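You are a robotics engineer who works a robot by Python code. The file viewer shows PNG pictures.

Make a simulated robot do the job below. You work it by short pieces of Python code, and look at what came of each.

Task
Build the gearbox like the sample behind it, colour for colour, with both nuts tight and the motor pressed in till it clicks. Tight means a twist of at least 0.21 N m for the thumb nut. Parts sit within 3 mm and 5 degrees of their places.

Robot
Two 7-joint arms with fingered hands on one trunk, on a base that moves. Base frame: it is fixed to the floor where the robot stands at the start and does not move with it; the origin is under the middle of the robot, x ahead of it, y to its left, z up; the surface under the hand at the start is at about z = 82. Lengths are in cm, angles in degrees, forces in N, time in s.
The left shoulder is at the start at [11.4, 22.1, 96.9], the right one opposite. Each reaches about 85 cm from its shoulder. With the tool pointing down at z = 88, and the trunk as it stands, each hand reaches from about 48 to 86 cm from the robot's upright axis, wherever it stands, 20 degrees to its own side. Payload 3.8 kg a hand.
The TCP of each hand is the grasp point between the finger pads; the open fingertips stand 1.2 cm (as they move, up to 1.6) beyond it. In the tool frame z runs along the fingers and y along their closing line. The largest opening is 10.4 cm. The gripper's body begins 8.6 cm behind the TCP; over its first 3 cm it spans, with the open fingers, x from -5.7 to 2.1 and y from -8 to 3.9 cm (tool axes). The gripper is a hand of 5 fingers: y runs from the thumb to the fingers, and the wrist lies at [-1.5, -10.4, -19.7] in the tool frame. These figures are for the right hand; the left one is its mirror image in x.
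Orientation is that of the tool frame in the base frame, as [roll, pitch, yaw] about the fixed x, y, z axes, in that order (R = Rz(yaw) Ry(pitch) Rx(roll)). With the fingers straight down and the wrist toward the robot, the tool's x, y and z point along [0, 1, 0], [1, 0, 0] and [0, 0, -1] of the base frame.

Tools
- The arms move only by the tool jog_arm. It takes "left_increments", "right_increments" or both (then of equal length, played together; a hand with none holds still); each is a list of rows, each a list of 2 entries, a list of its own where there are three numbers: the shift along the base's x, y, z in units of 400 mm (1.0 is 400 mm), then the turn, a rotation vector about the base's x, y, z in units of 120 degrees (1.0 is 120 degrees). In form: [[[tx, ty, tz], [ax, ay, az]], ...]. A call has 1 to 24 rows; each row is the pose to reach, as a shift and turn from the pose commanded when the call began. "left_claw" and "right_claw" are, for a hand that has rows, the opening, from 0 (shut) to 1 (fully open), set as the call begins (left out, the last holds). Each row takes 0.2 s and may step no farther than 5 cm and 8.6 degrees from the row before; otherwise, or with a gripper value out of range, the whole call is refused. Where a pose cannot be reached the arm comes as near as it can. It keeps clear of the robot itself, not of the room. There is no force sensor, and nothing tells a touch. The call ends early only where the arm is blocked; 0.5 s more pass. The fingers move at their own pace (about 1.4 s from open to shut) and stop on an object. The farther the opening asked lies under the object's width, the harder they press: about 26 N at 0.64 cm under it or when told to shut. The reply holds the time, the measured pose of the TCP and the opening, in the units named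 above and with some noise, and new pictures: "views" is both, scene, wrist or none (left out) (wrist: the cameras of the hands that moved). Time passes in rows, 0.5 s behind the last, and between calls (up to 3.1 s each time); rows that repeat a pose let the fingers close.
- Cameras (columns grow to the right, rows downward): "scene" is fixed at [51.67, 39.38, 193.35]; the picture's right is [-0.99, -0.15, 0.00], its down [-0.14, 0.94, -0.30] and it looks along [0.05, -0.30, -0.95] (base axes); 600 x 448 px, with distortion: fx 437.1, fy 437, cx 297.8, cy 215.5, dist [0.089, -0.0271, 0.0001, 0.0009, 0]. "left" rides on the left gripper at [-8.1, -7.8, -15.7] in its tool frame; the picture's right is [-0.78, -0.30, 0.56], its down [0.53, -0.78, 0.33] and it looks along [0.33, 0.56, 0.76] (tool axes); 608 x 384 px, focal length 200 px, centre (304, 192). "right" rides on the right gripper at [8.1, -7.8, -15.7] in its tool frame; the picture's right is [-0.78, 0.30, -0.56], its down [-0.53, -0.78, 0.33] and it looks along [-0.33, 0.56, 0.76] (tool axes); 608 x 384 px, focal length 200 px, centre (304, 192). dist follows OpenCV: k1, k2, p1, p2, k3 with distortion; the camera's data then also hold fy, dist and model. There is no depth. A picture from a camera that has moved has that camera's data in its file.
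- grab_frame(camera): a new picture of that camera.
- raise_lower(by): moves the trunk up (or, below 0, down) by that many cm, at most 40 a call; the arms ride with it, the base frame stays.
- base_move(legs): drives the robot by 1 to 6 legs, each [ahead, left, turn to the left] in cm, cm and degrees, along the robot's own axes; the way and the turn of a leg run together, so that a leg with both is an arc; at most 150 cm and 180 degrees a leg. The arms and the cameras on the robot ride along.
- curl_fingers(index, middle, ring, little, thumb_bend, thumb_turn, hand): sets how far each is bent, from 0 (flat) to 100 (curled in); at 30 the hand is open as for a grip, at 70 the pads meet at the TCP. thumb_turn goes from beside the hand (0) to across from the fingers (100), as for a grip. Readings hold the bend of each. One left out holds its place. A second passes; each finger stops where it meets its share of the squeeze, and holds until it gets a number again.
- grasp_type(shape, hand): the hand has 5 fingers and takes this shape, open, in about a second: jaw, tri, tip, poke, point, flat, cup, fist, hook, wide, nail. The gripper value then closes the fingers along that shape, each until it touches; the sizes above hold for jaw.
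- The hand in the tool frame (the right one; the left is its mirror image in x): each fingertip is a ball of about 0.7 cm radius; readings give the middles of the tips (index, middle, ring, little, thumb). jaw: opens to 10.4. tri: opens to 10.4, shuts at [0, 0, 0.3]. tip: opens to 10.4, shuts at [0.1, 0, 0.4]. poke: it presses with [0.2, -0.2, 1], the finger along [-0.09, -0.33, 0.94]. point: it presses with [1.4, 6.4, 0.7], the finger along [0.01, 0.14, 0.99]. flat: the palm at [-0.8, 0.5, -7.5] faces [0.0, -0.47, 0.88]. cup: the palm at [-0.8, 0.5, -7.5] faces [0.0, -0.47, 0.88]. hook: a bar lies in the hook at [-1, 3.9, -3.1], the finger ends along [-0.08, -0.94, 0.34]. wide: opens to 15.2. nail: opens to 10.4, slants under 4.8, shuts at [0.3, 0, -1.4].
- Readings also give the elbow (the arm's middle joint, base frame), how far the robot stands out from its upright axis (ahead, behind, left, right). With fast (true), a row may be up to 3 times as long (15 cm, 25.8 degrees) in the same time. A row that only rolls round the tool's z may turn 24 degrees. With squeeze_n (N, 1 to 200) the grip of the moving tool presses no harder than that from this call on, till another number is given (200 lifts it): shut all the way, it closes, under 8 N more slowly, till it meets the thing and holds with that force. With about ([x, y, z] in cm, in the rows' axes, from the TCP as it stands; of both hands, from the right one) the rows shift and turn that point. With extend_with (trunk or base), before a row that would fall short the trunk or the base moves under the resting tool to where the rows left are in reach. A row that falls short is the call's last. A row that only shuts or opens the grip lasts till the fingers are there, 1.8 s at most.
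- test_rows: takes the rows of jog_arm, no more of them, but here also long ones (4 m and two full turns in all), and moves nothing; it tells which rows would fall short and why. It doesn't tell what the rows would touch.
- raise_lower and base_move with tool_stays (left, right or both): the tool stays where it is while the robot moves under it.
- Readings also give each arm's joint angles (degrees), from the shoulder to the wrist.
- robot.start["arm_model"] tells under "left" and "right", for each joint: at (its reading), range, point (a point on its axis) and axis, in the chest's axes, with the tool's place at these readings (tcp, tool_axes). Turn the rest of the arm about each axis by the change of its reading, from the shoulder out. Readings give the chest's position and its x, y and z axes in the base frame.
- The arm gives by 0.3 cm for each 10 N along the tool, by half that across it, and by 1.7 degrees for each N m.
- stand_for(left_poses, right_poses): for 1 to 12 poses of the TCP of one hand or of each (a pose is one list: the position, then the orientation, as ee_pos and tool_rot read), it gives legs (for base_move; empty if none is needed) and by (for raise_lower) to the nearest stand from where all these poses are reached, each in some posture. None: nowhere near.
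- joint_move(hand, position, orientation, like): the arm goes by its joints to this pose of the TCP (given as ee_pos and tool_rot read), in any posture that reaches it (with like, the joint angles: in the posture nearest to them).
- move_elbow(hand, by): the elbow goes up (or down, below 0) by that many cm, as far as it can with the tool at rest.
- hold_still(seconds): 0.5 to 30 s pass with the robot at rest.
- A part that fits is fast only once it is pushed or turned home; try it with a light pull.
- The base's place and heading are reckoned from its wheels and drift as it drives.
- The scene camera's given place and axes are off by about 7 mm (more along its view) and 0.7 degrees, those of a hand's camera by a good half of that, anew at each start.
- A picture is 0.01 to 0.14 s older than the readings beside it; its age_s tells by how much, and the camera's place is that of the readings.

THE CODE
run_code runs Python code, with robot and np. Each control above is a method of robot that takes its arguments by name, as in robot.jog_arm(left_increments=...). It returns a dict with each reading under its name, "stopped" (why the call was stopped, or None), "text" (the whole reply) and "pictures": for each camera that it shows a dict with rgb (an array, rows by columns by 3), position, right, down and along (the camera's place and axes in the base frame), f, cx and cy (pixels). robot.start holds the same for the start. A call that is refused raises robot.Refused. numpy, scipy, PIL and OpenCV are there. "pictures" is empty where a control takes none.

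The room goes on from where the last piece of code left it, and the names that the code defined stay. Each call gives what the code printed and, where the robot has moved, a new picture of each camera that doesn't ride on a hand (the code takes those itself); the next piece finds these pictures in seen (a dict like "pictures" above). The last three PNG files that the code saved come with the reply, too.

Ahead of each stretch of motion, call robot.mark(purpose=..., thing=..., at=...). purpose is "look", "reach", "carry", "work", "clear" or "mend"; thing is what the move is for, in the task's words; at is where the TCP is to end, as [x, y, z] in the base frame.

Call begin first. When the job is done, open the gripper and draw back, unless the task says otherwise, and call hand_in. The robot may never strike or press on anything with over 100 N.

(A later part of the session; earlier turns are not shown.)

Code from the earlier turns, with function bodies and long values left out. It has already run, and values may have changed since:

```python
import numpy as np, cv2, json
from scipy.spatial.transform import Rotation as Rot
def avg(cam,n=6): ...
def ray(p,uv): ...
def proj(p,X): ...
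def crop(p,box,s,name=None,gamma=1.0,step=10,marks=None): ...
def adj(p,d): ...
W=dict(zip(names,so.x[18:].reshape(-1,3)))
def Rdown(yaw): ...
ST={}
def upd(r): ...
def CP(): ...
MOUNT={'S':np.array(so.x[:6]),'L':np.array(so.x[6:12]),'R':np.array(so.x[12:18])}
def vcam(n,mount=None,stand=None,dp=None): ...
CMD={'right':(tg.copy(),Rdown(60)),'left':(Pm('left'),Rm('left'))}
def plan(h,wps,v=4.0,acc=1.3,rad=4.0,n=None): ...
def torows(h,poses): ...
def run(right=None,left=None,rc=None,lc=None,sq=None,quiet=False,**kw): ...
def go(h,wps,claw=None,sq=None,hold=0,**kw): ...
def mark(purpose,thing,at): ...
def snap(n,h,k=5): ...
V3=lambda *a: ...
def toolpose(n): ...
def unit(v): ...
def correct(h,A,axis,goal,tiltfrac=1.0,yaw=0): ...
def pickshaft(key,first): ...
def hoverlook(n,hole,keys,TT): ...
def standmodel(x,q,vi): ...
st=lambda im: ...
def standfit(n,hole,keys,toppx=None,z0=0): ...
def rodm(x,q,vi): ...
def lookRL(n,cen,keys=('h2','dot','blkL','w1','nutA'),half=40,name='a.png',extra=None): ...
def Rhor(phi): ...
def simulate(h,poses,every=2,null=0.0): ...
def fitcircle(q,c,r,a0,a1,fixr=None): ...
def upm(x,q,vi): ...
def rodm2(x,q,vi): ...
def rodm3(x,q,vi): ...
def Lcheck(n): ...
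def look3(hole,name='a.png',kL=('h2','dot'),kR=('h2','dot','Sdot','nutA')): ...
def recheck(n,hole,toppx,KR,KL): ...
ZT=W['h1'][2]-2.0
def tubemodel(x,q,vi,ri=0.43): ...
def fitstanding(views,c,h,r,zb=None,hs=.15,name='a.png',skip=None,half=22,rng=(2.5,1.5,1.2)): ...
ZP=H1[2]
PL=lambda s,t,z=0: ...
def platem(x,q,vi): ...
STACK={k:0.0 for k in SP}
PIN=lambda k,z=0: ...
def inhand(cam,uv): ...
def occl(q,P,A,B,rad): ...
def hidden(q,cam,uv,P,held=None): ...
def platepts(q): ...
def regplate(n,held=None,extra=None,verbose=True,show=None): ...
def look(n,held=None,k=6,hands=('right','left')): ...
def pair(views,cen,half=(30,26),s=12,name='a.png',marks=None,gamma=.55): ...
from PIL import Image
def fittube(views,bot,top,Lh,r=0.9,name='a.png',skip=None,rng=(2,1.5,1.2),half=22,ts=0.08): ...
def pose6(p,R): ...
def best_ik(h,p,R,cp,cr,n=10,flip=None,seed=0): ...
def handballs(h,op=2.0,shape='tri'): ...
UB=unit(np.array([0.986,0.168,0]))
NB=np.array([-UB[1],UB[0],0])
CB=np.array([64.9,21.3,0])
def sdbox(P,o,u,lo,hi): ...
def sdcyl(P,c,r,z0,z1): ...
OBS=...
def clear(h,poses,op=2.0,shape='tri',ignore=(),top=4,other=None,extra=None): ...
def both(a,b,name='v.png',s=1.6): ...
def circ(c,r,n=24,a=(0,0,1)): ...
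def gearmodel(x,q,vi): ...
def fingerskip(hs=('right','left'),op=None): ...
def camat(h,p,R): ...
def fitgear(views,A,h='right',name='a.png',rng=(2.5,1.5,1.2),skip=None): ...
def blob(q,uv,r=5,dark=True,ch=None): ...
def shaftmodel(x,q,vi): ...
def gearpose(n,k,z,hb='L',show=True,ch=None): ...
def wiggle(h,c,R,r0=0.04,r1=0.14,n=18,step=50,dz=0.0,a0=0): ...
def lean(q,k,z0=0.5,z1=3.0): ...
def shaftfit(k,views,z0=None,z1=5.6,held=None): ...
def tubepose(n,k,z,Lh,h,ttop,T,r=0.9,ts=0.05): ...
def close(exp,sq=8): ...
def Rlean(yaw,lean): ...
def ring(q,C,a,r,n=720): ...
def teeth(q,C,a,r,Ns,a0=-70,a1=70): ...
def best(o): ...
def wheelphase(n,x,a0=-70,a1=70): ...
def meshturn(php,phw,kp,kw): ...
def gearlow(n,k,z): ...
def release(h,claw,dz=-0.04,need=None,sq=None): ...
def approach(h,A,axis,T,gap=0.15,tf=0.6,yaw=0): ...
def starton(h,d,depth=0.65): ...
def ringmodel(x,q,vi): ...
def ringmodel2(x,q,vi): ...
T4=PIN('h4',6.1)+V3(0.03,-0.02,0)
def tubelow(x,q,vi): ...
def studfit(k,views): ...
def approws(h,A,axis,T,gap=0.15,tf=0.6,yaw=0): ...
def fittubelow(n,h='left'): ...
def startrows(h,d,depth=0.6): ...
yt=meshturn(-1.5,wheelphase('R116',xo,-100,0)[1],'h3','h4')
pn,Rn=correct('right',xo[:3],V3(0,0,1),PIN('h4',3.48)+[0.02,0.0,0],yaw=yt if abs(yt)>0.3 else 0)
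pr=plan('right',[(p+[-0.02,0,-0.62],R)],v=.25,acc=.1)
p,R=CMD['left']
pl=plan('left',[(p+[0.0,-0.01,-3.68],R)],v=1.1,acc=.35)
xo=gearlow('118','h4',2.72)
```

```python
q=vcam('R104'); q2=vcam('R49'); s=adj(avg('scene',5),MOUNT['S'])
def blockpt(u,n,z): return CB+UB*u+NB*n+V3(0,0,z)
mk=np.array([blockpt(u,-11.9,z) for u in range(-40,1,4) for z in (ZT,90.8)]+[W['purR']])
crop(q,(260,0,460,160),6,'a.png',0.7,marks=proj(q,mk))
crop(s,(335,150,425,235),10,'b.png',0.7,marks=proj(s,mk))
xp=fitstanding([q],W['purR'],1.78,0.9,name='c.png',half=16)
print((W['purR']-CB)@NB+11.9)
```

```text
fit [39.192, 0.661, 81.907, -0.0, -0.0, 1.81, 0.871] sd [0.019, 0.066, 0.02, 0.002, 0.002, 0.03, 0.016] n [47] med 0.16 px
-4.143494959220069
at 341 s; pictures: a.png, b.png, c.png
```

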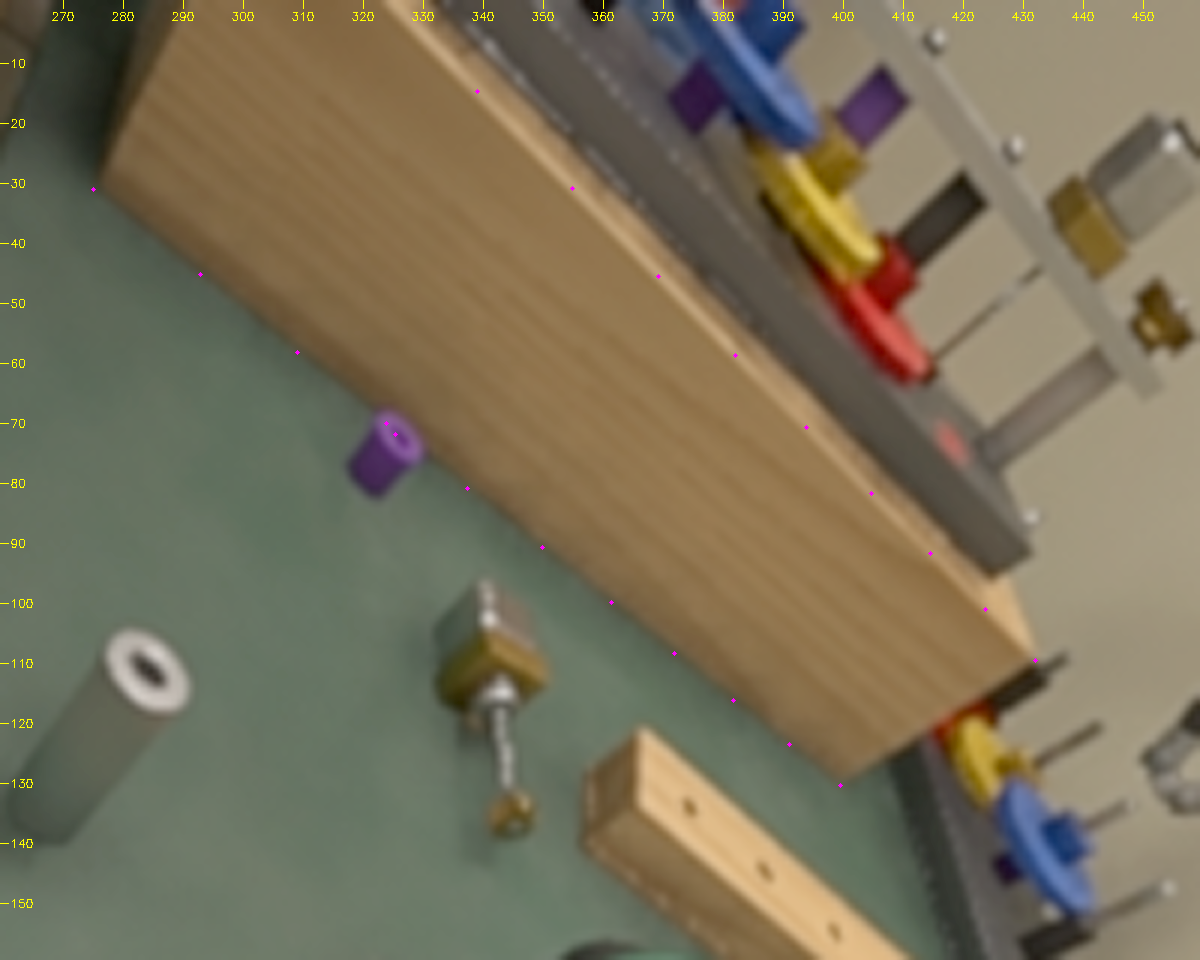

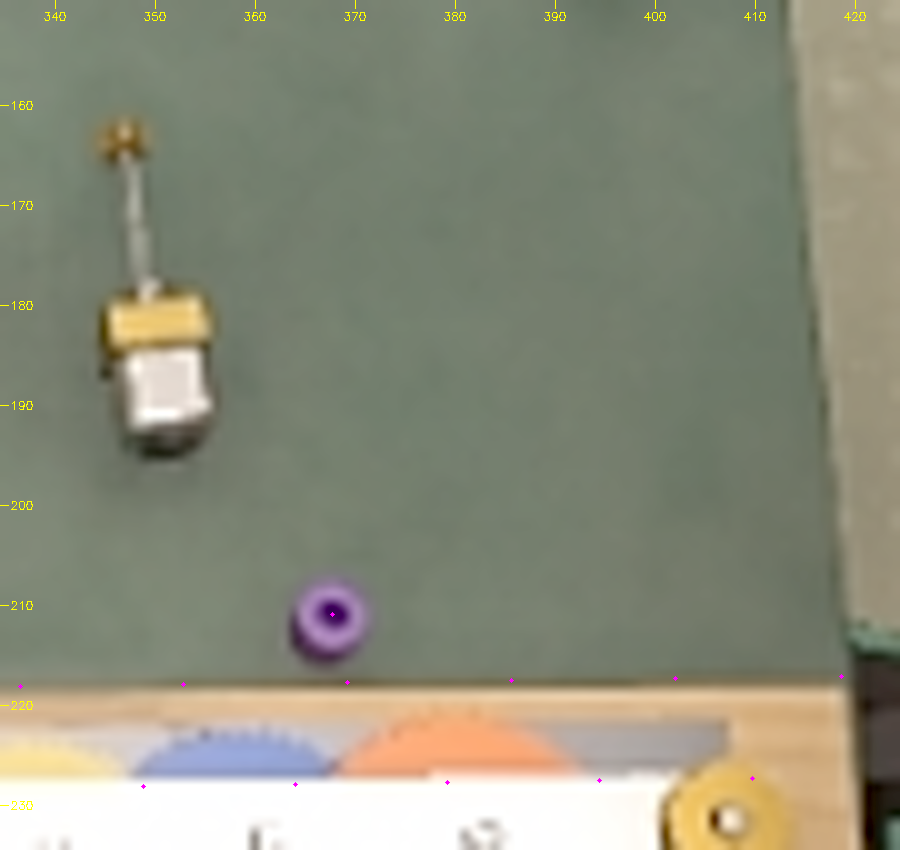

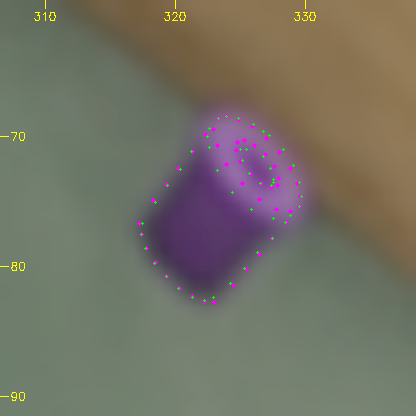

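```python
W['purR']=V3(39.08,0.64,ZT+1.8)
OBS['motor']=lambda P:sdbox(P,V3(43.3,-2.8,0),unit(V3(2,-7.9,0)),(-2.6,-1.5,80),(2.4,1.5,84.8))
def Rl2(yaw,lx=0,ly=0):
    R=Rlean(yaw,lx); return R@Rot.from_euler('y',ly,degrees=True).as_matrix()
def minclear(h,p,R,op,ignore=(),shape='tri'):
    B=handballs(h,op,shape); P=p+B[:,:3]@R.T; o={k:(f(P)-B[:,3]).min() for k,f in OBS.items() if k not in ignore}; k=min(o,key=o.get); return o[k],k
cp,cr=CP(); res=[]
for yaw in range(100,215,10):
  for lx in (0,8,14):
    for ly in (0,-8,8,-14,14):
        R=Rl2(yaw,lx,ly); p=V3(39.08,0.64,ZT+1.05)-R@V3(0,0.05,0.38)
        c,k=minclear('right',p,R,3.0,('table','purR'))
        res.append((c,yaw,lx,ly,k))
res.sort(reverse=True)
for r_ in res[:14]: print(np.round(r_[0],2),r_[1:])
print([ (round(c,1),y,lx,ly,k) for c,y,lx,ly,k in res if ly==0 and lx<=8])
print(Rl2(190,0,10)[:,2])
```

```text
0.73 (210, 0, -14, 'block')
0.45 (110, 14, -14, 'block')
0.42 (210, 8, -14, 'block')
0.37 (110, 14, -8, 'block')
0.35 (100, 14, 0, 'block')
0.32 (100, 14, -8, 'block')
0.31 (100, 14, 8, 'block')
0.29 (200, 0, -14, 'block')
0.28 (120, 14, -14, 'motor')
0.28 (100, 14, -14, 'block')
0.25 (100, 14, 14, 'motor')
0.23 (110, 14, 0, 'block')
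0.18 (210, 14, -14, 'block')
0.13 (200, 8, -14, 'block')
[(np.float64(-0.2), 100, 8, 0, 'block'), (np.float64(-0.3), 110, 8, 0, 'block'), (np.float64(-0.3), 120, 8, 0, 'block'), (np.float64(-0.6), 130, 8, 0, 'motor'), (np.float64(-0.6), 210, 0, 0, 'block'), (np.float64(-0.8), 100, 0, 0, 'block'), (np.float64(-0.9), 120, 0, 0, 'block'), (np.float64(-0.9), 110, 0, 0, 'block'), (np.float64(-1.0), 140, 8, 0, 'motor'), (np.float64(-1.1), 200, 0, 0, 'block'), (np.float64(-1.2), 130, 0, 0, 'block'), (np.float64(-1.3), 200, 8, 0, 'block'), (np.float64(-1.3), 150, 8, 0, 'motor'), (np.float64(-1.5), 140, 0, 0, 'block'), (np.float64(-1.5), 160, 8, 0, 'block'), (np.float64(-1.6), 190, 0, 0, 'block'), (np.float64(-1.6), 190, 8, 0, 'block'), (np.float64(-1.7), 170, 8, 0, 'block'), (np.float64(-1.7), 180, 8, 0, 'block'), (np.float64(-1.8), 150, 0, 0, 'block'), (np.float64(-1.9), 180, 0, 0, 'block'), (np.float64(-2.0), 160, 0, 0, 'block'), (np.float64(-2.0), 170, 0, 0, 'block'), (np.float64(-2.1), 210, 8, 0, 'sbar')]
[ 0.03 -0.17 -0.98]
at 341 s; pictures: none, as the robot has not moved
```

```python
res=[]
for yaw in range(100,260,10):
  for lx in (-6,0,6):
    for ly in (-16,-20,-24,-28):
        R=Rl2(yaw,lx,ly); p=V3(39.08,0.64,ZT+1.1)-R@V3(0,0.05,0.38)
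        c,k=minclear('right',p,R,3.0,('table','purR'))
        res.append((c,yaw,lx,ly,k))
for ly in (-16,-20,-24,-28):
    for r_ in sorted([r for r in res if r[3]==ly and r[2]==0],reverse=True)[:4]:
        R=Rl2(*r_[1:4]); p=V3(39.08,0.64,ZT+1.1)-R@V3(0,0.05,0.38)
        o=best_ik('right',p,R,cp,cr,n=5,flip=-1)
        print(np.round(r_[0],2),r_[1:],None if o is None else ('m %.0f'%o[0],np.round(o[1]).tolist(),'elb',np.round(o[2][3]).tolist(),'wr',np.round(o[2][5]).tolist()))
Image.fromarray(np.hstack([crop(vcam('L114'),(255,0,365,110),6,None,.6),crop(vcam('L67'),(330,0,490,125),5.28,None,.6)])).save('a.png')
```

```text
1.44 (220, 0, -16, 'block') ('m 16', [131.0, 34.0, -101.0, 115.0, 141.0, -99.0, -138.0], 'elb', [45.0, -28.0, 106.0], 'wr', [50.0, 4.0, 103.0])
0.94 (210, 0, -16, 'block') ('m 19', [129.0, 38.0, -99.0, 117.0, 142.0, -96.0, -130.0], 'elb', [44.0, -30.0, 105.0], 'wr', [50.0, 2.0, 103.0])
0.55 (230, 0, -16, 'sbar') ('m 12', [132.0, 30.0, -102.0, 114.0, 140.0, -103.0, -145.0], 'elb', [45.0, -26.0, 106.0], 'wr', [49.0, 6.0, 103.0])
0.49 (200, 0, -16, 'motor') ('m 23', [126.0, 42.0, -96.0, 119.0, 141.0, -92.0, -122.0], 'elb', [44.0, -32.0, 103.0], 'wr', [50.0, 0.0, 103.0])
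1.35 (230, 0, -20, 'sbar') ('m 12', [130.0, 32.0, -101.0, 113.0, 141.0, -103.0, -148.0], 'elb', [45.0, -27.0, 105.0], 'wr', [50.0, 5.0, 102.0])
1.33 (220, 0, -20, 'motor') ('m 16', [129.0, 36.0, -101.0, 115.0, 142.0, -99.0, -141.0], 'elb', [45.0, -29.0, 105.0], 'wr', [51.0, 3.0, 102.0])
0.8 (210, 0, -20, 'motor') ('m 20', [129.0, 40.0, -100.0, 117.0, 143.0, -95.0, -134.0], 'elb', [44.0, -31.0, 104.0], 'wr', [51.0, 1.0, 102.0])
0.31 (200, 0, -20, 'motor') ('m 22', [126.0, 45.0, -98.0, 119.0, 142.0, -91.0, -126.0], 'elb', [43.0, -33.0, 103.0], 'wr', [51.0, -1.0, 102.0])
1.7 (230, 0, -24, 'motor') ('m 11', [127.0, 34.0, -99.0, 113.0, 141.0, -104.0, -150.0], 'elb', [45.0, -28.0, 104.0], 'wr', [51.0, 4.0, 102.0])
1.15 (220, 0, -24, 'motor') ('m 16', [128.0, 38.0, -100.0, 115.0, 143.0, -99.0, -144.0], 'elb', [45.0, -30.0, 104.0], 'wr', [51.0, 2.0, 102.0])
0.61 (210, 0, -24, 'motor') ('m 20', [127.0, 42.0, -100.0, 117.0, 144.0, -94.0, -137.0], 'elb', [44.0, -32.0, 104.0], 'wr', [52.0, -0.0, 102.0])
0.17 (240, 0, -24, 'sbar') ('m 7', [126.0, 30.0, -98.0, 112.0, 139.0, -108.0, -156.0], 'elb', [46.0, -26.0, 104.0], 'wr', [50.0, 6.0, 102.0])
1.54 (230, 0, -28, 'motor') ('m 11', [124.0, 35.0, -98.0, 112.0, 142.0, -104.0, -152.0], 'elb', [45.0, -29.0, 103.0], 'wr', [52.0, 3.0, 101.0])
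0.97 (220, 0, -28, 'motor') ('m 16', [125.0, 40.0, -99.0, 114.0, 144.0, -99.0, -146.0], 'elb', [44.0, -31.0, 103.0], 'wr', [52.0, 1.0, 101.0])
0.82 (240, 0, -28, 'sbar') ('m 5', [123.0, 31.0, -96.0, 110.0, 139.0, -110.0, -158.0], 'elb', [46.0, -27.0, 103.0], 'wr', [51.0, 6.0, 101.0])
0.42 (210, 0, -28, 'motor') ('m 19', [126.0, 44.0, -100.0, 117.0, 145.0, -93.0, -140.0], 'elb', [43.0, -33.0, 103.0], 'wr', [52.0, -1.0, 101.0])
at 341 s; pictures: a.png
```

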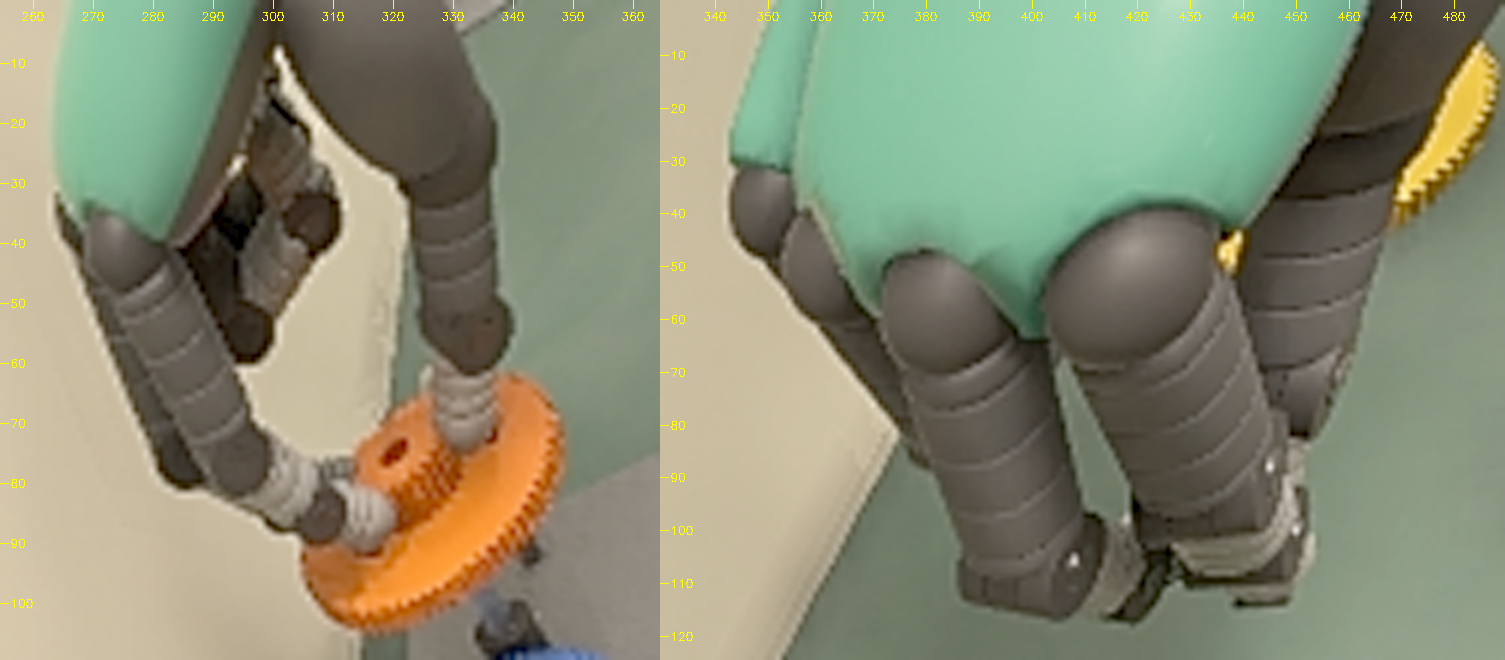

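```python
def drawballs(q,tp,tR,B,box,s):
    im=crop(q,box,s,None,.6)
    for b in B:
        P=tp+tR@b[:3]; ring_=circ(P,b[3],20,a=P-q['position']); uv=(np.atleast_2d(proj(q,ring_))-box[:2]+.5)*s
        cv2.polylines(im,[uv.astype(np.int32)],True,(255,0,255),1)
    return im
B=handballs('right',1.9)[:-16]; B0=handballs('right',0)[:-16]
a=drawballs(vcam('L114'),*toolpose('R114'),B[::2],(255,0,365,110),6)
b=drawballs(vcam('L67'),*toolpose('R67'),B0[::2],(330,0,490,125),5.28)
Image.fromarray(np.hstack([a,b])).save('a.png')
a=drawballs(vcam('L58'),*toolpose('R58'),B[::2],(160,0,320,120),6)
b=drawballs(vcam('R67'),*toolpose('L67'),handballs('left',1.8)[:-16][::2],(335,20,465,140),6)
Image.fromarray(np.hstack([a,b])).save('b.png')
```

```text
at 341 s; pictures: a.png, b.png
```

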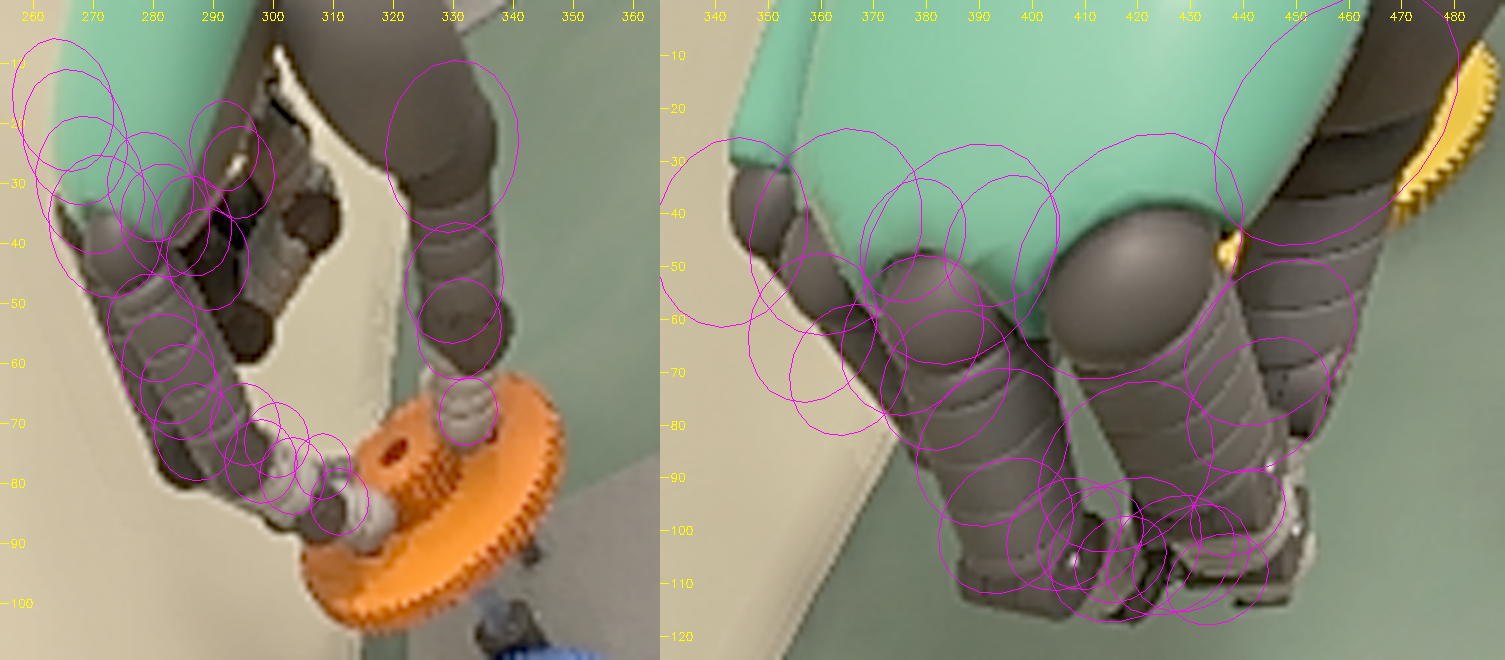

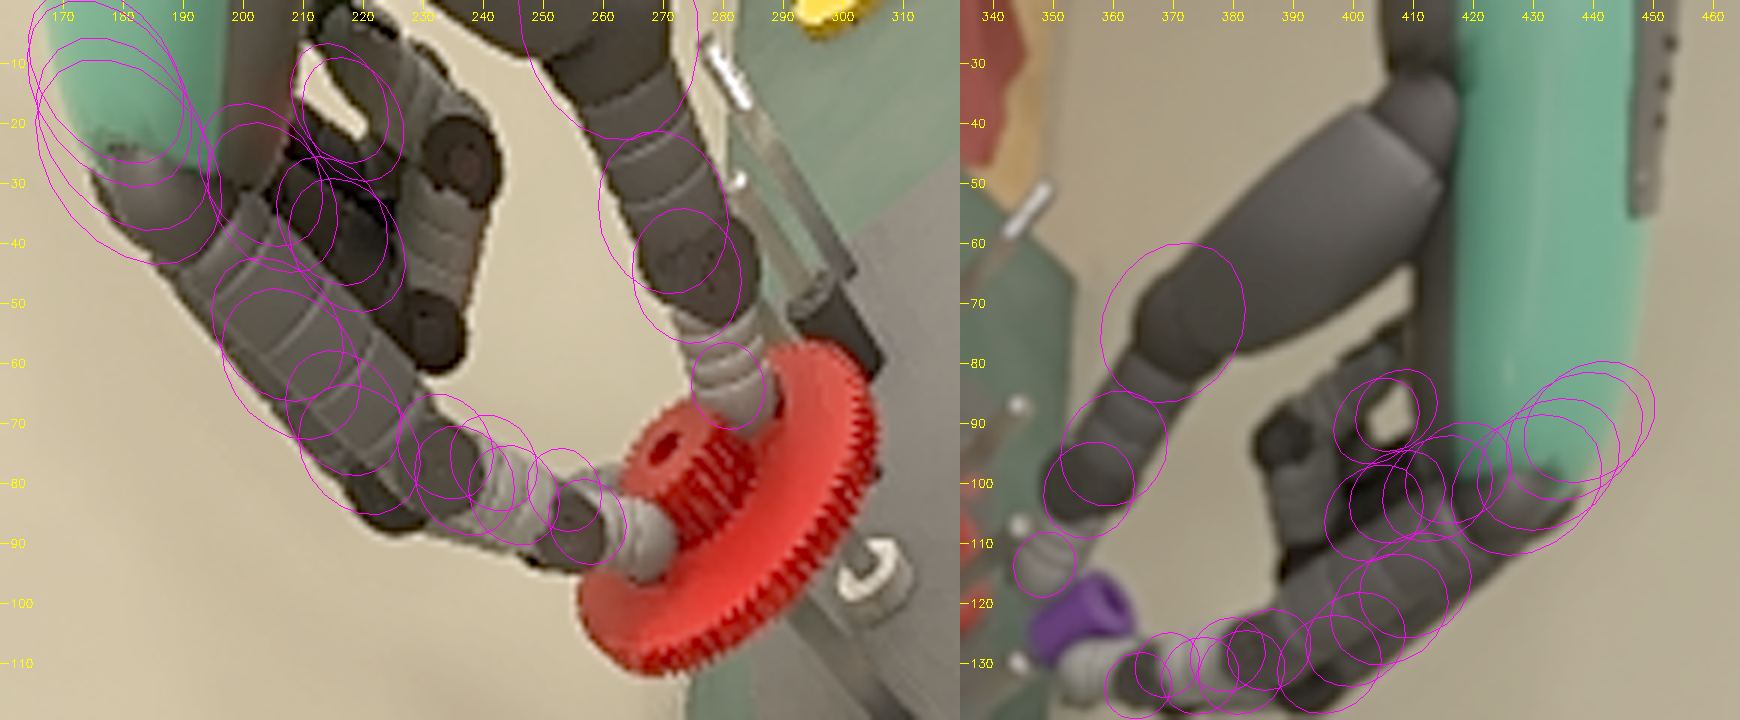

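```python
def tooltri(obs):
    A=np.zeros((3,3));b=np.zeros(3)
    for n,uv in obs:
        tp,tR=toolpose('R'+n); o,d=ray(vcam('L'+n),np.array(uv,float)); o=tR.T@(o-tp); d=tR.T@d; M=np.eye(3)-np.outer(d,d); A+=M; b+=M@o
    return np.linalg.solve(A,b)
print('ringPIP',tooltri([('58',(231,54)),('114',(296,55))]),'ringDIP',tooltri([('58',(236,27)),('114',(306,35))]),'midPIP',tooltri([('58',(224,82)),('114',(285,76))]))
tp,tR=toolpose('R67'); q=vcam('L67')
def raytool(uv,y):
    o,d=ray(q,np.array(uv,float)); o=tR.T@(o-tp); d=tR.T@d; return o+d*(y-o[1])/d[1]
for nm,uv,y in (('little MCP outer',(343,40),2.6),('palm edge',(343,28),2.6),('palm edge top',(349,0),1.0),('ring prox outer',(376,86),1.2),('mid MCP',(381,58),3.2),('idx MCP',(418,53),3.2)): print(nm,raytool(uv,y))
def handballs(h,op=2.0,shape='tri'):
    ty=op/2+0.7; B=[]
    def chain(*pts):
        for (a,ra),(b,rb) in zip(pts[:-1],pts[1:]):
            for t in (0,.33,.66,1): B.append(np.r_[np.array(a)*(1-t)+np.array(b)*t,ra*(1-t)+rb*t])
    for x0,x1,cur in ((1.2,.8,0),(-.9,-.9,0),(-2.8,-2.5,shape=='tri'),(-4.7,-3.7,shape=='tri')):
        dz=-0.9 if x0<-4 else 0
        if cur: chain(((x0,2.6,-8.0+dz),1.05),((x1-.1,1.1,-3.3+dz*1.3),.85),((x1,-1.2,-4.7+dz),.8),((x1,-.5,-6.5+dz*.6),.7))
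        else: chain(((x0,2.8,-7.8+dz),1.1),(((x0+x1)/2,(2.9+ty)/2+1.6,-3.3+dz),.9),((x1,ty+1.1,-1.0+dz),.78),((x1,ty,.38 if x0>-4 else -1.4),.68))
    chain(((0,-ty,.33),.7),((0,-ty-1.0,-1.8),1.0),((0,-3.4-ty*.3,-5.6),1.4),((-.3,-4.2,-9.5),2.1))
    chain(((-1.8,-.5,-11.5),3.9),((-1.6,-5,-14.5),3.8),((-1.5,-10.4,-19.7),5))
    chain(((8.1+.4,-7.8-.7,-15.7-1),2.4),((4,-9,-17.5),1.0))
    B=np.array(B)
    if h=='left': B[:,0]*=-1
    return B
for yaw in (200,210,220,228):
    for ly in (-12,-16,-20):
        R=Rl2(yaw,0,ly); p=V3(39.08,0.64,ZT+1.05)-R@V3(0,0.05,0.38); print(yaw,ly,end=''); clear('right',[(p,R)],3.0,ignore=('table','purR'))
```

```text
ringPIP [-2.09  1.77 -3.5 ] ringDIP [-2.23 -0.58 -4.58] midPIP [-1.54  4.59 -2.48]
little MCP outer [-4.74  2.6  -8.67]
palm edge [-4.24  2.6  -9.59]
palm edge top [ -4.64   1.   -10.17]
ring prox outer [-4.83  1.2  -2.34]
mid MCP [-1.18  3.2  -7.87]
idx MCP [ 1.45  3.2  -8.36]
200 -12  clear right motor 0.7 @0 [0.0, -3.2, -1.8]; block 0.8 @0 [-3.7, -1.2, -5.6]; splate 2.2 @0 [-3.7, -1.2, -5.6]; sgears 3.0 @0 [-3.7, -1.2, -5.6]
200 -16  clear right motor 0.5 @0 [0.0, -3.2, -1.8]; block 1.2 @0 [-3.8, 1.1, -4.5]; splate 2.6 @0 [-3.7, -1.2, -5.6]; sgears 3.4 @0 [-3.7, -1.2, -5.6]
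200 -20  clear right motor 0.4 @0 [0.0, -3.2, -1.8]; block 1.6 @0 [-3.8, 1.1, -4.5]; splate 3.1 @0 [-3.7, -0.4, -5.2]; sgears 3.9 @0 [-3.7, -0.4, -5.2]
210 -12  clear right block 0.7 @0 [-3.7, -1.2, -5.6]; motor 1.2 @0 [0.0, -3.2, -1.8]; splate 2.1 @0 [-3.7, -1.2, -5.6]; sgears 2.4 @0 [-1.6, -6.8, -16.2]
210 -16  clear right motor 1.1 @0 [0.0, -3.2, -1.8]; block 1.1 @0 [-3.7, -1.2, -5.6]; splate 2.5 @0 [-3.7, -1.2, -5.6]; sgears 3.3 @0 [-1.6, -6.8, -16.2]
210 -20  clear right motor 0.9 @0 [0.0, -3.2, -1.8]; block 1.6 @0 [-3.7, -1.2, -5.6]; splate 3.0 @0 [-3.7, -1.2, -5.6]; sgears 3.8 @0 [-3.7, -1.2, -5.6]
220 -12  clear right block 0.6 @0 [-3.7, -1.2, -5.6]; sbar 1.3 @0 [-1.5, -10.4, -19.7]; sgears 1.4 @0 [-1.6, -6.8, -16.2]; motor 1.8 @0 [0.0, -3.2, -1.8]
220 -16  clear right block 1.1 @0 [-3.7, -1.2, -5.6]; motor 1.7 @0 [0.0, -3.2, -1.8]; sgears 2.1 @0 [-1.6, -6.8, -16.2]; sbar 2.3 @0 [-1.5, -10.4, -19.7]
220 -20  clear right block 1.5 @0 [-3.7, -1.2, -5.6]; motor 1.5 @0 [0.0, -3.5, -3.1]; splate 2.9 @0 [-3.7, -1.2, -5.6]; sgears 2.9 @0 [-1.6, -6.8, -16.2]
228 -12  clear right sbar 0.0 @0 [-1.5, -10.4, -19.7]; sgears 0.6 @0 [-1.6, -6.8, -16.2]; block 0.7 @0 [-3.7, -1.2, -5.6]; splate 2.1 @0 [-1.7, -2.0, -12.5]
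228 -16  clear right sbar 0.9 @0 [-1.5, -10.4, -19.7]; block 1.1 @0 [-3.7, -1.2, -5.6]; sgears 1.2 @0 [-1.6, -6.8, -16.2]; motor 2.1 @0 [0.0, -3.2, -1.8]
228 -20  clear right block 1.4 @0 [-3.7, -1.2, -5.6]; sbar 1.7 @0 [-1.5, -10.4, -19.7]; sgears 1.9 @0 [-1.6, -6.8, -16.2]; motor 2.0 @0 [0.0, -3.5, -3.1]
at 341 s; pictures: none, as the robot has not moved
```

```python
OBS['tubeS']=lambda P:sdcyl(P,PIN('sL',0),.9,80,ZP+4.72)
RP=Rl2(216,0,-17); pp=V3(39.08,0.64,ZT+1.05)-RP@V3(0,0.05,0.38)-V3(-0.03,0.08,0.08)
p,R=CMD['right']; p=p+[0,0,-.02]
hovp=pp-RP[:,2]*3.0
wps=[(p+[0,0,6],R),(V3(69,-4,94.5),Rdown(70)),(V3(55,-7,91.5),Rl2(135,0,-5)),(V3(43,-3.5,90),Rl2(200,0,-14)),(hovp-RP[:,2]*2.5,RP),(hovp,RP)]
pr=plan('right',wps,v=4.2,acc=1.0,rad=3.5)
waitL=V3(71.5,37,88.5); RL70=Rdown(-68)
pL,RLc=CMD['left']
pl=plan('left',[(pL+[0,0,6.2],RLc),(V3(71.6,36,93),Rdown(-64)),(waitL,RL70)],v=2.6,acc=.7,rad=2.5)
print(len(pr),len(pl))
clear('right',pr,4.2,ignore=('table','purR'),other=pl,top=7); clear('left',pl,3.3,ignore=('table',),top=5)
simulate('right',pr+[(pp,RP)],every=4,null=.05)
print(robot.test_rows(right_increments=torows('right',(pr+[(pp,RP)])[::-1][::2][::-1]))['text'].split('\n')[0])
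```

```text
31 11
  clear right motor 1.5 @30 [0.0, -2.8, 0.3]; h4 1.5 @0 [-0.9, 2.8, 0.4]; sR 2.4 @0 [-2.6, 0.3, -3.8]; block 2.5 @30 [-3.7, -1.2, -5.6]; h3 2.7 @0 [0.8, 2.8, 0.4]; wall 3.3 @0 [-0.9, 4.4, -3.3]; splate 3.4 @30 [-3.7, -1.2, -5.6]
  clear left tubeS 0.7 @0 [-0.0, -2.3, 0.3]; sL 1.2 @0 [-0.0, -2.3, 0.3]; wall 3.1 @7 [4.7, 2.6, -8.9]; h1 4.0 @0 [-1.0, 4.2, -3.3]; nutA 5.7 @10 [-0.0, -2.3, 0.3]
0 [77.61  5.46 89.25] q [ 134.   27. -108.   72.   97.  -53.   23.] err 0.0 m 36 elb [ 45. -25. 107.] wr [ 69.  -2. 109.] cam [ 66.   8. 105.]
4 [75.16  2.76 94.67] q [135.  33. -99.  73. 104. -61.   6.] err 0.0 m 35 elb [ 44. -28. 108.] wr [ 68.  -6. 114.] cam [ 64.   3. 110.]
8 [68.52 -3.98 94.37] q [129.  47. -89.  82. 118. -73. -29.] err 0.0 m 41 elb [ 42. -34. 105.] wr [ 67. -14. 114.] cam [ 58.  -9. 110.]
12 [62.07 -5.48 93.02] q [124.  52. -83.  88. 127. -83. -54.] err 0.0 m 32 elb [ 41. -36. 103.] wr [ 65. -16. 113.] cam [ 55. -15. 108.]
16 [55.64 -6.82 91.65] q [120.  54. -79.  96. 133. -95. -76.] err 0.0 m 20 elb [ 41. -37. 101.] wr [ 63. -15. 111.] cam [ 54. -19. 107.]
20 [50.05 -5.56 90.88] q [ 117.   52.  -77.  102.  138. -104.  -94.] err 0.0 m 11 elb [ 42. -36. 100.] wr [ 60. -10. 110.] cam [ 54. -18. 105.]
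24 [44.56 -3.95 90.19] q [ 116.   46.  -75.  109.  141. -110. -110.] err 0.0 m 5 elb [ 43. -34. 100.] wr [ 56.  -5. 110.] cam [ 55. -14. 104.]
28 [40.11 -0.7  87.85] q [ 114.   38.  -78.  113.  139. -112. -124.] err 0.0 m 3 elb [ 45. -30. 100.] wr [ 51.   2. 107.] cam [ 54.  -6. 100.]
31 [39.22  0.5  83.24] q [ 112.   37.  -82.  116.  134. -107. -126.] err 0.0 m 8 elb [ 46. -29.  98.] wr [ 50.   3. 103.] cam [53. -5. 96.]
right hand would fall short: row 14 (row 14: joint 4 at its end (1 is at the shoulder); short by 2.4 cm and 231.0 degrees; another posture of the arm reaches the last pose; with extend_with the robot looks for a place from which the rows are in reach)
at 341 s; pictures: scene
```

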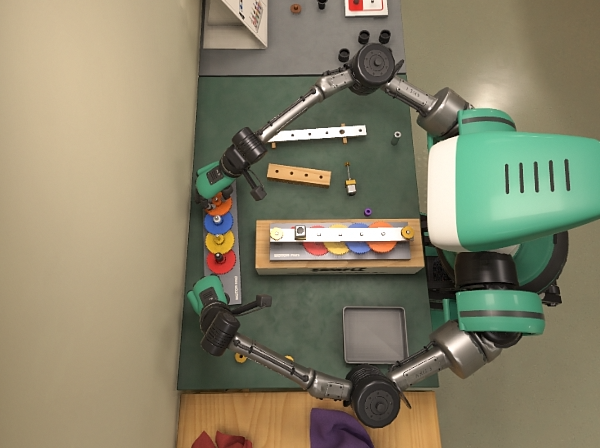

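```python
def testlong(h,poses):
    k=int(np.ceil(len(poses)/24)); ps=poses[::-1][::k][::-1]; rows=torows(h,ps); prev=np.zeros(3)
    for r_ in rows:
        v=np.array(r_[1])*120; a=np.linalg.norm(v)
        if a>1e-6:
            alt=v*(a-360)/a
            if np.linalg.norm(alt-prev)<np.linalg.norm(v-prev): v=alt
        r_[1]=(v/120).tolist(); prev=v
    print(robot.test_rows(**{h+'_increments':rows})['text'].split('\n')[0])
testlong('right',pr+[(pp,RP)])
```

```text
every row is in reach
at 341 s; pictures: scene
```

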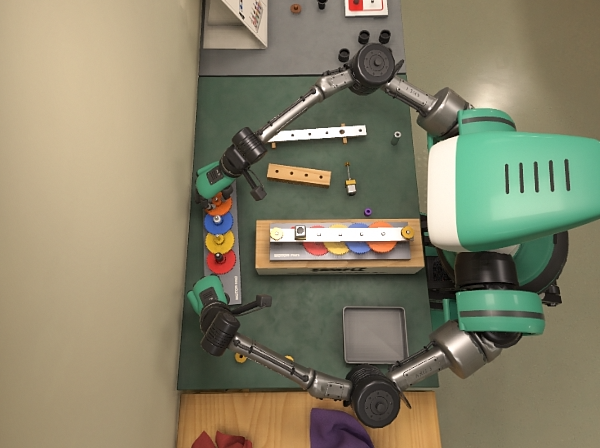

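```python
mark('clear','orange gear (right hand), standoff tube (left hand)',p+[0,0,6])
run(right=[(p,R)],left=[(pL,RLc)],rc=0.40,lc=0.31)
if ST['right_opening']<3.3 or ST['left_opening']<2.5: upd(robot.hold_still(seconds=0.5)); print(ST['right_opening'],ST['left_opening'])
assert ST['right_opening']>3.3 and ST['left_opening']>2.5
STACK['h4']=4.62; STACK['sL']=4.72
pr=plan('right',wps[:2]+[(V3(52,-7,91.2),Rl2(150,0,-7))],v=4.3,acc=1.1,rad=3.5); print(len(pr))
mark('reach','purple spacer',pp)
run(right=pr,left=pl)
qR=snap('R119','right',5); crop(qR,(0,0,608,384),2.4,'a.png',0.8,step=20)
```

```text
right n 1 at [77.59  5.41 88.65] err [-0.02 -0.05 -0.08] [0.12 0.19 0.12] open 4.11 q [ 134.   28. -108.   73.   97.  -52.   24.] elb [ 45. -25. 107.]
left n 1 at [72.3  28.69 87.4 ] err [-0.08  0.12  0.05] [-0.26  0.01 -0.2 ] open 3.04 q [108.  35. -65.  63.  96. -77. -34.] elb [36. 44. 97.]
21
right n 21 at [51.92 -7.14 91.3 ] err [-0.08 -0.14  0.1 ] [-0.  -0.   0.1] open 4.11 q [125.  56. -85. 101. 139. -99. -89.] elb [ 40. -38. 102.]
left n 21 at [71.34 37.14 88.63] err [-0.16  0.14  0.13] [0.24 0.21 0.2 ] open 3.04 q [114.  30. -65.  35. 104. -94. -66.] elb [ 37.  42. 100.]
at 347 s; pictures: scene, a.png
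```

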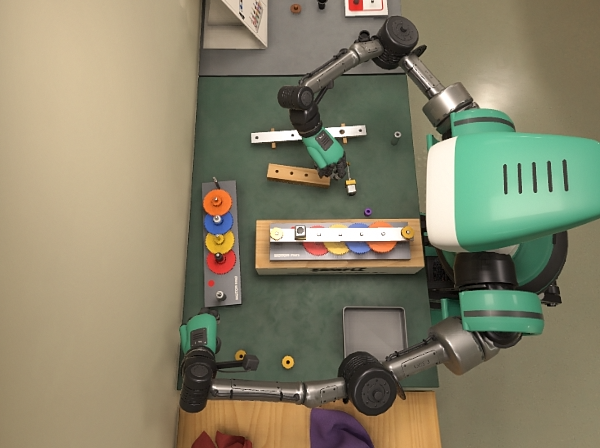

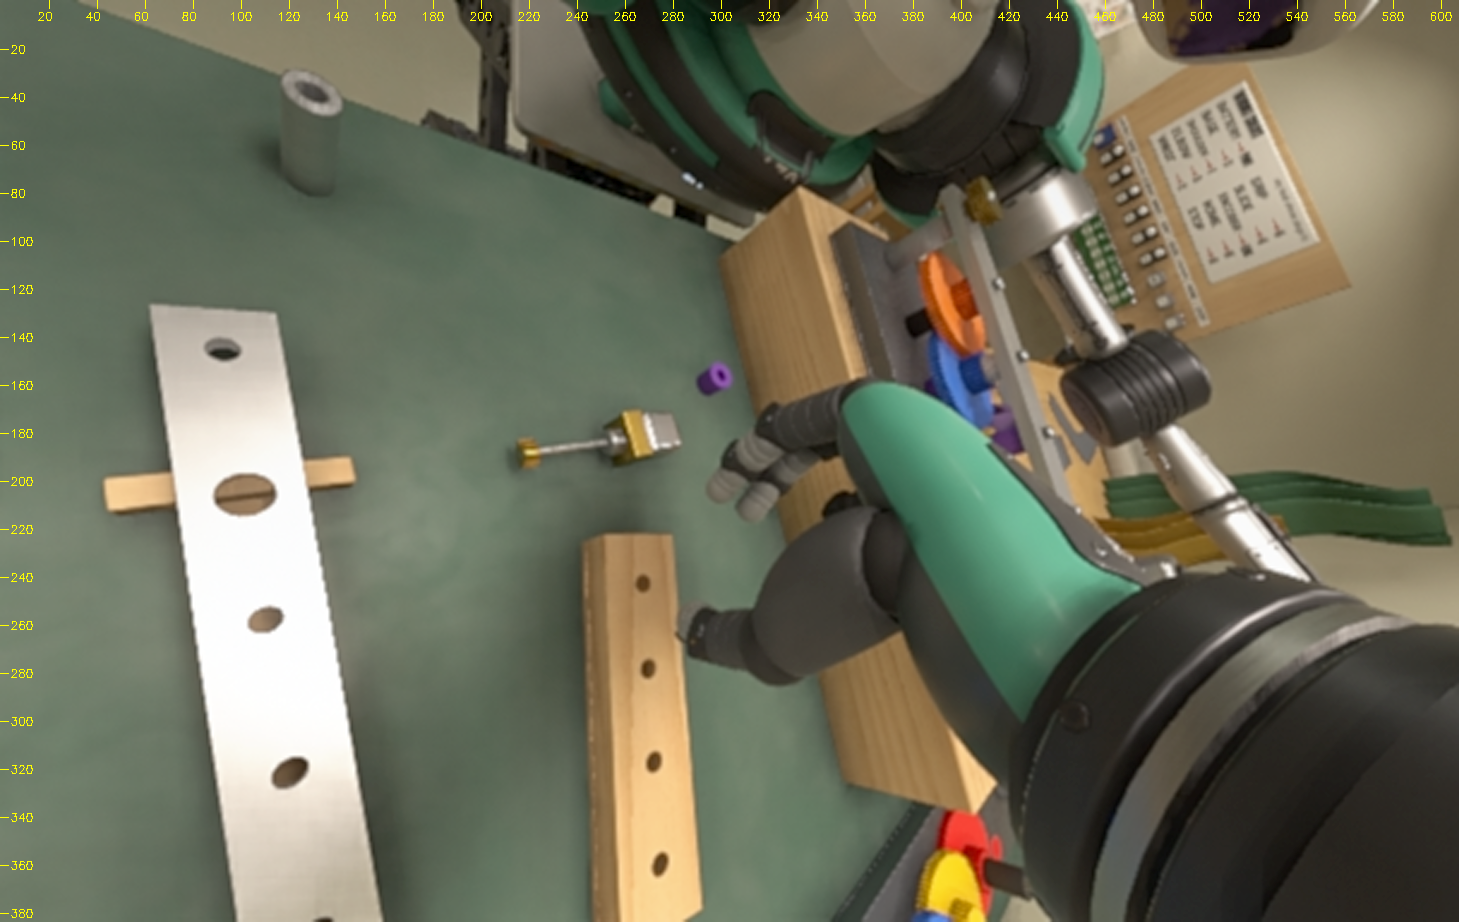

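```python
xp=fitstanding([qR,vcam('R104')],W['purR'],1.78,0.9,name='c.png',half=14)
pr=plan('right',wps[3:],v=3.4,acc=.8,rad=3.5); print(len(pr))
clear('right',pr,3.6,ignore=('table','purR'),top=5)
run(right=pr,rc=0.29)
qR=snap('R120','right',5); crop(qR,(130,90,470,330),4,'a.png',0.8,step=20,marks=proj(qR,circ(W['purR'],.9,12)))
```

```text
fit [39.162, 0.652, 81.937, 0.0, -0.001, 1.799, 0.865] sd [0.014, 0.028, 0.028, 0.002, 0.002, 0.032, 0.012] n [48, 48] med 0.31 px
16
  clear right motor 1.4 @15 [0.0, -2.5, 0.3]; block 2.5 @15 [-3.7, -1.2, -5.6]; splate 3.4 @15 [-3.7, -1.2, -5.6]; sgears 4.2 @15 [-3.7, -1.2, -5.6]; head 5.1 @12 [-1.8, -0.5, -11.5]
right n 16 at [39.91 -0.03 86.16] err [0.18 0.18 0.05] [-0.14  0.02  0.03] open 3.1 q [ 115.   37.  -81.  115.  138. -109. -125.] elb [ 46. -30. 100.]
at 351 s; pictures: scene, c.png, a.png
```

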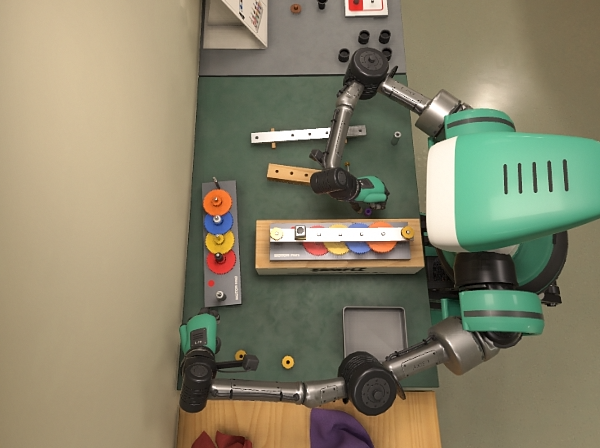

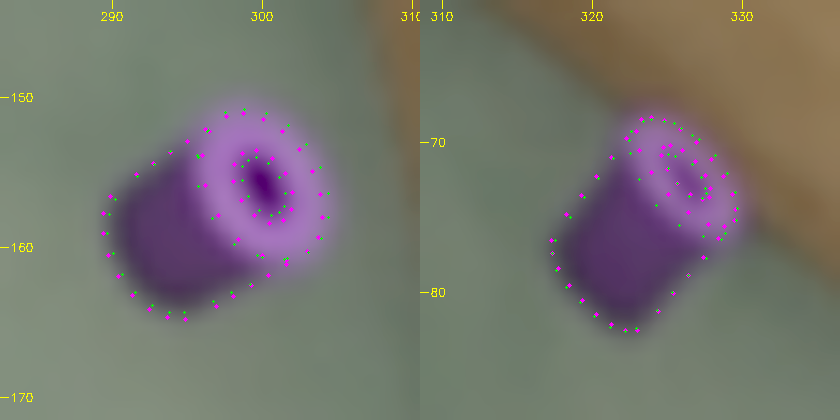

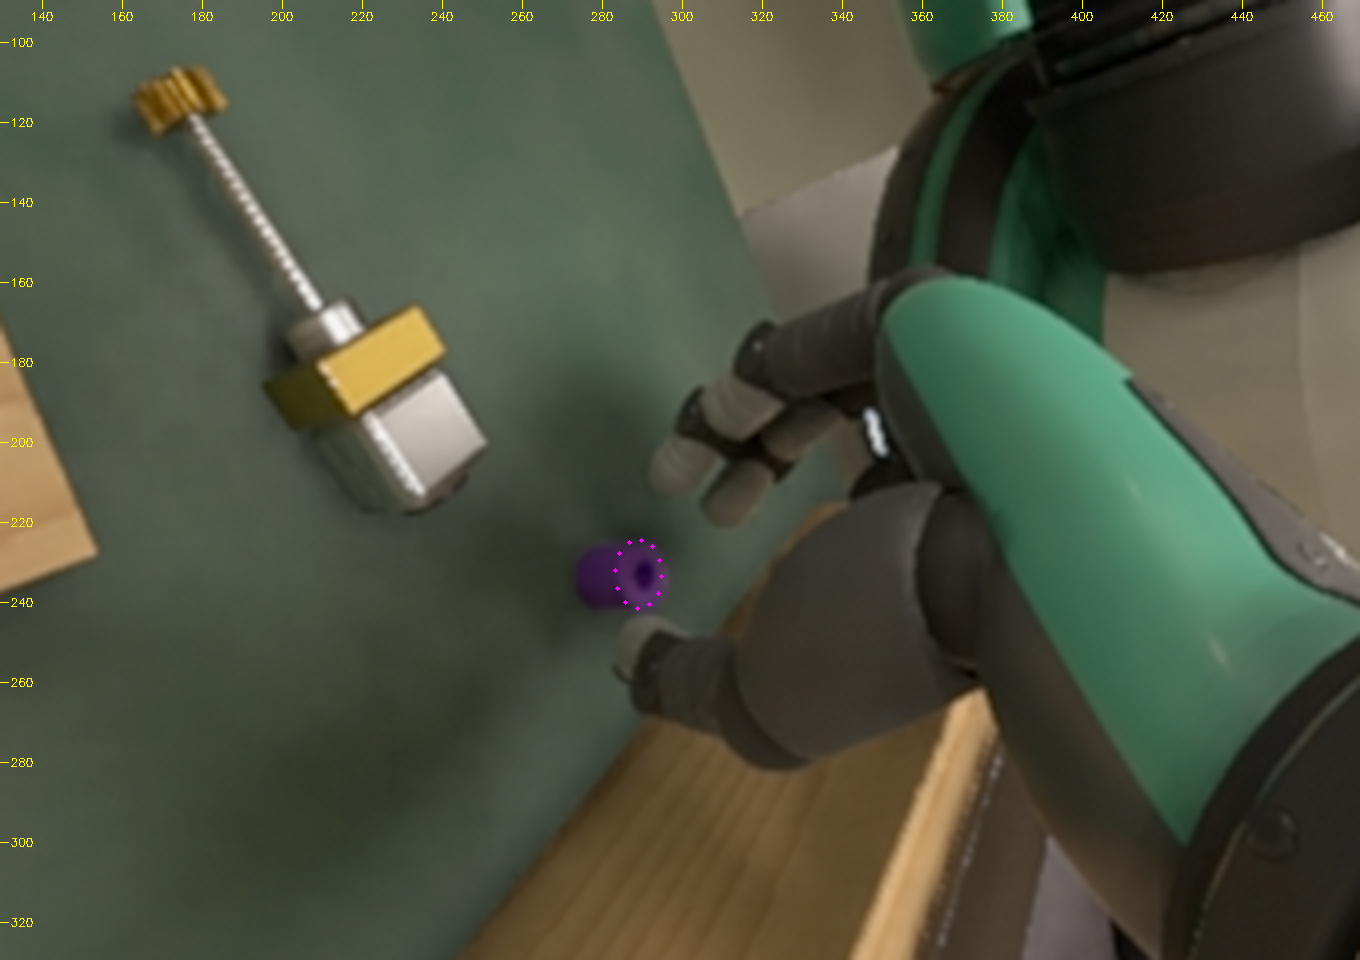

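```python
xp=fitstanding([qR],W['purR'],1.79,0.88,name='c.png',half=16,hs=.03)
d=toolpose('R120')[0]-CMD['right'][0]; print(d)
pp=V3(xp[0],xp[1],ZT+1.05)-RP@V3(0,0.05,0.38)-d*[.8,.8,0]-V3(0,0,0.08); print(pp)
clear('right',[(pp+d*[1,1,0],RP)],3.0,ignore=('table','purR'))
go('right',[(pp,RP)],v=.9,acc=.3)
qR=snap('R121','right',5); tp,tR=toolpose('R121'); print(tp-CMD['right'][0])
xp=fitstanding([qR],xp,1.79,0.88,name='a.png',half=36,hs=.03); print(tR.T@(xp[:3]+[0,0,1.05]-tp))
```

```text
fit [38.883, 0.755, 81.905, 0.0, -0.001, 1.766, 0.897] sd [0.027, 0.014, 0.02, 0.002, 0.002, 0.027, 0.009] n [48] med 0.25 px
[0.04 0.14 0.07]
[38.96  0.58 83.24]
  clear right block 1.0 @0 [-3.7, -1.2, -5.6]; motor 1.6 @0 [0.0, -3.5, -3.1]; splate 2.4 @0 [-3.7, -1.2, -5.6]; sgears 2.6 @0 [-1.6, -6.8, -16.2]
right n 7 at [38.92  0.46 83.46] err [-0.04 -0.12  0.22] [-0.27  0.04  0.16] open 3.11 q [ 112.   37.  -82.  116.  135. -107. -125.] elb [ 46. -29.  99.]
[-0.03 -0.13  0.32]
fit [38.822, 0.679, 81.904, 0.0, -0.0, 1.744, 0.931] sd [0.028, 0.015, 0.021, 0.002, 0.002, 0.024, 0.009] n [48] med 0.27 px
[-0.06 -0.05  0.65]
at 353 s; pictures: scene, c.png, a.png
```

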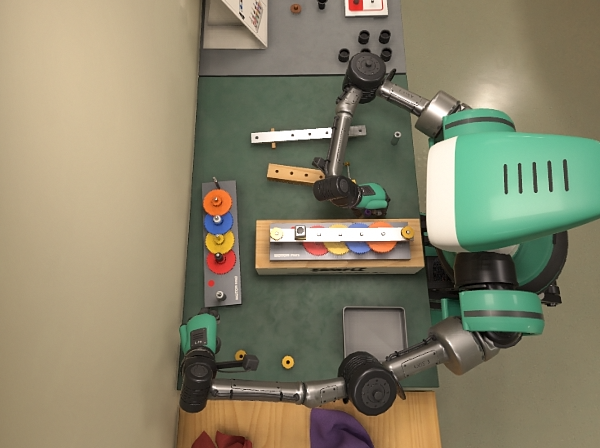

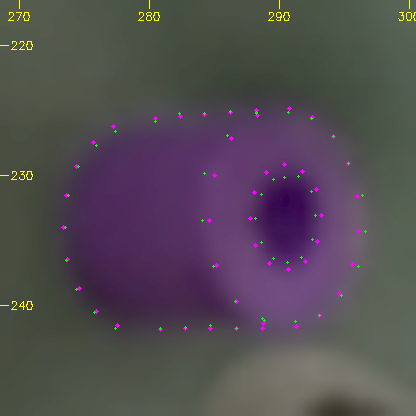

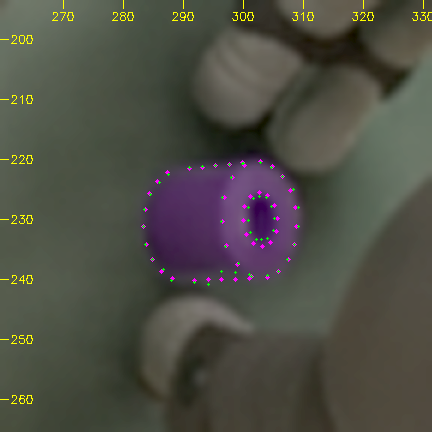

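```python
run(right=[CMD['right']]*3,rc=0,sq=6)
print(ST['right_opening'],ST['right_fingertips'])
```

```text
right n 3 at [38.86  0.48 83.39] err [-0.1  -0.1   0.15] [-0.33  0.11  0.19] open 1.0 q [ 112.   37.  -82.  116.  135. -107. -125.] elb [ 46. -29.  98.]
1.0 [[0.85, 1.43, 0.4], [-0.9, 1.02, 0.36], [-2.51, -0.68, -5.85], [-3.57, -0.78, -6.43], [-0.04, -1.39, 0.28]]
at 354 s; pictures: scene
```

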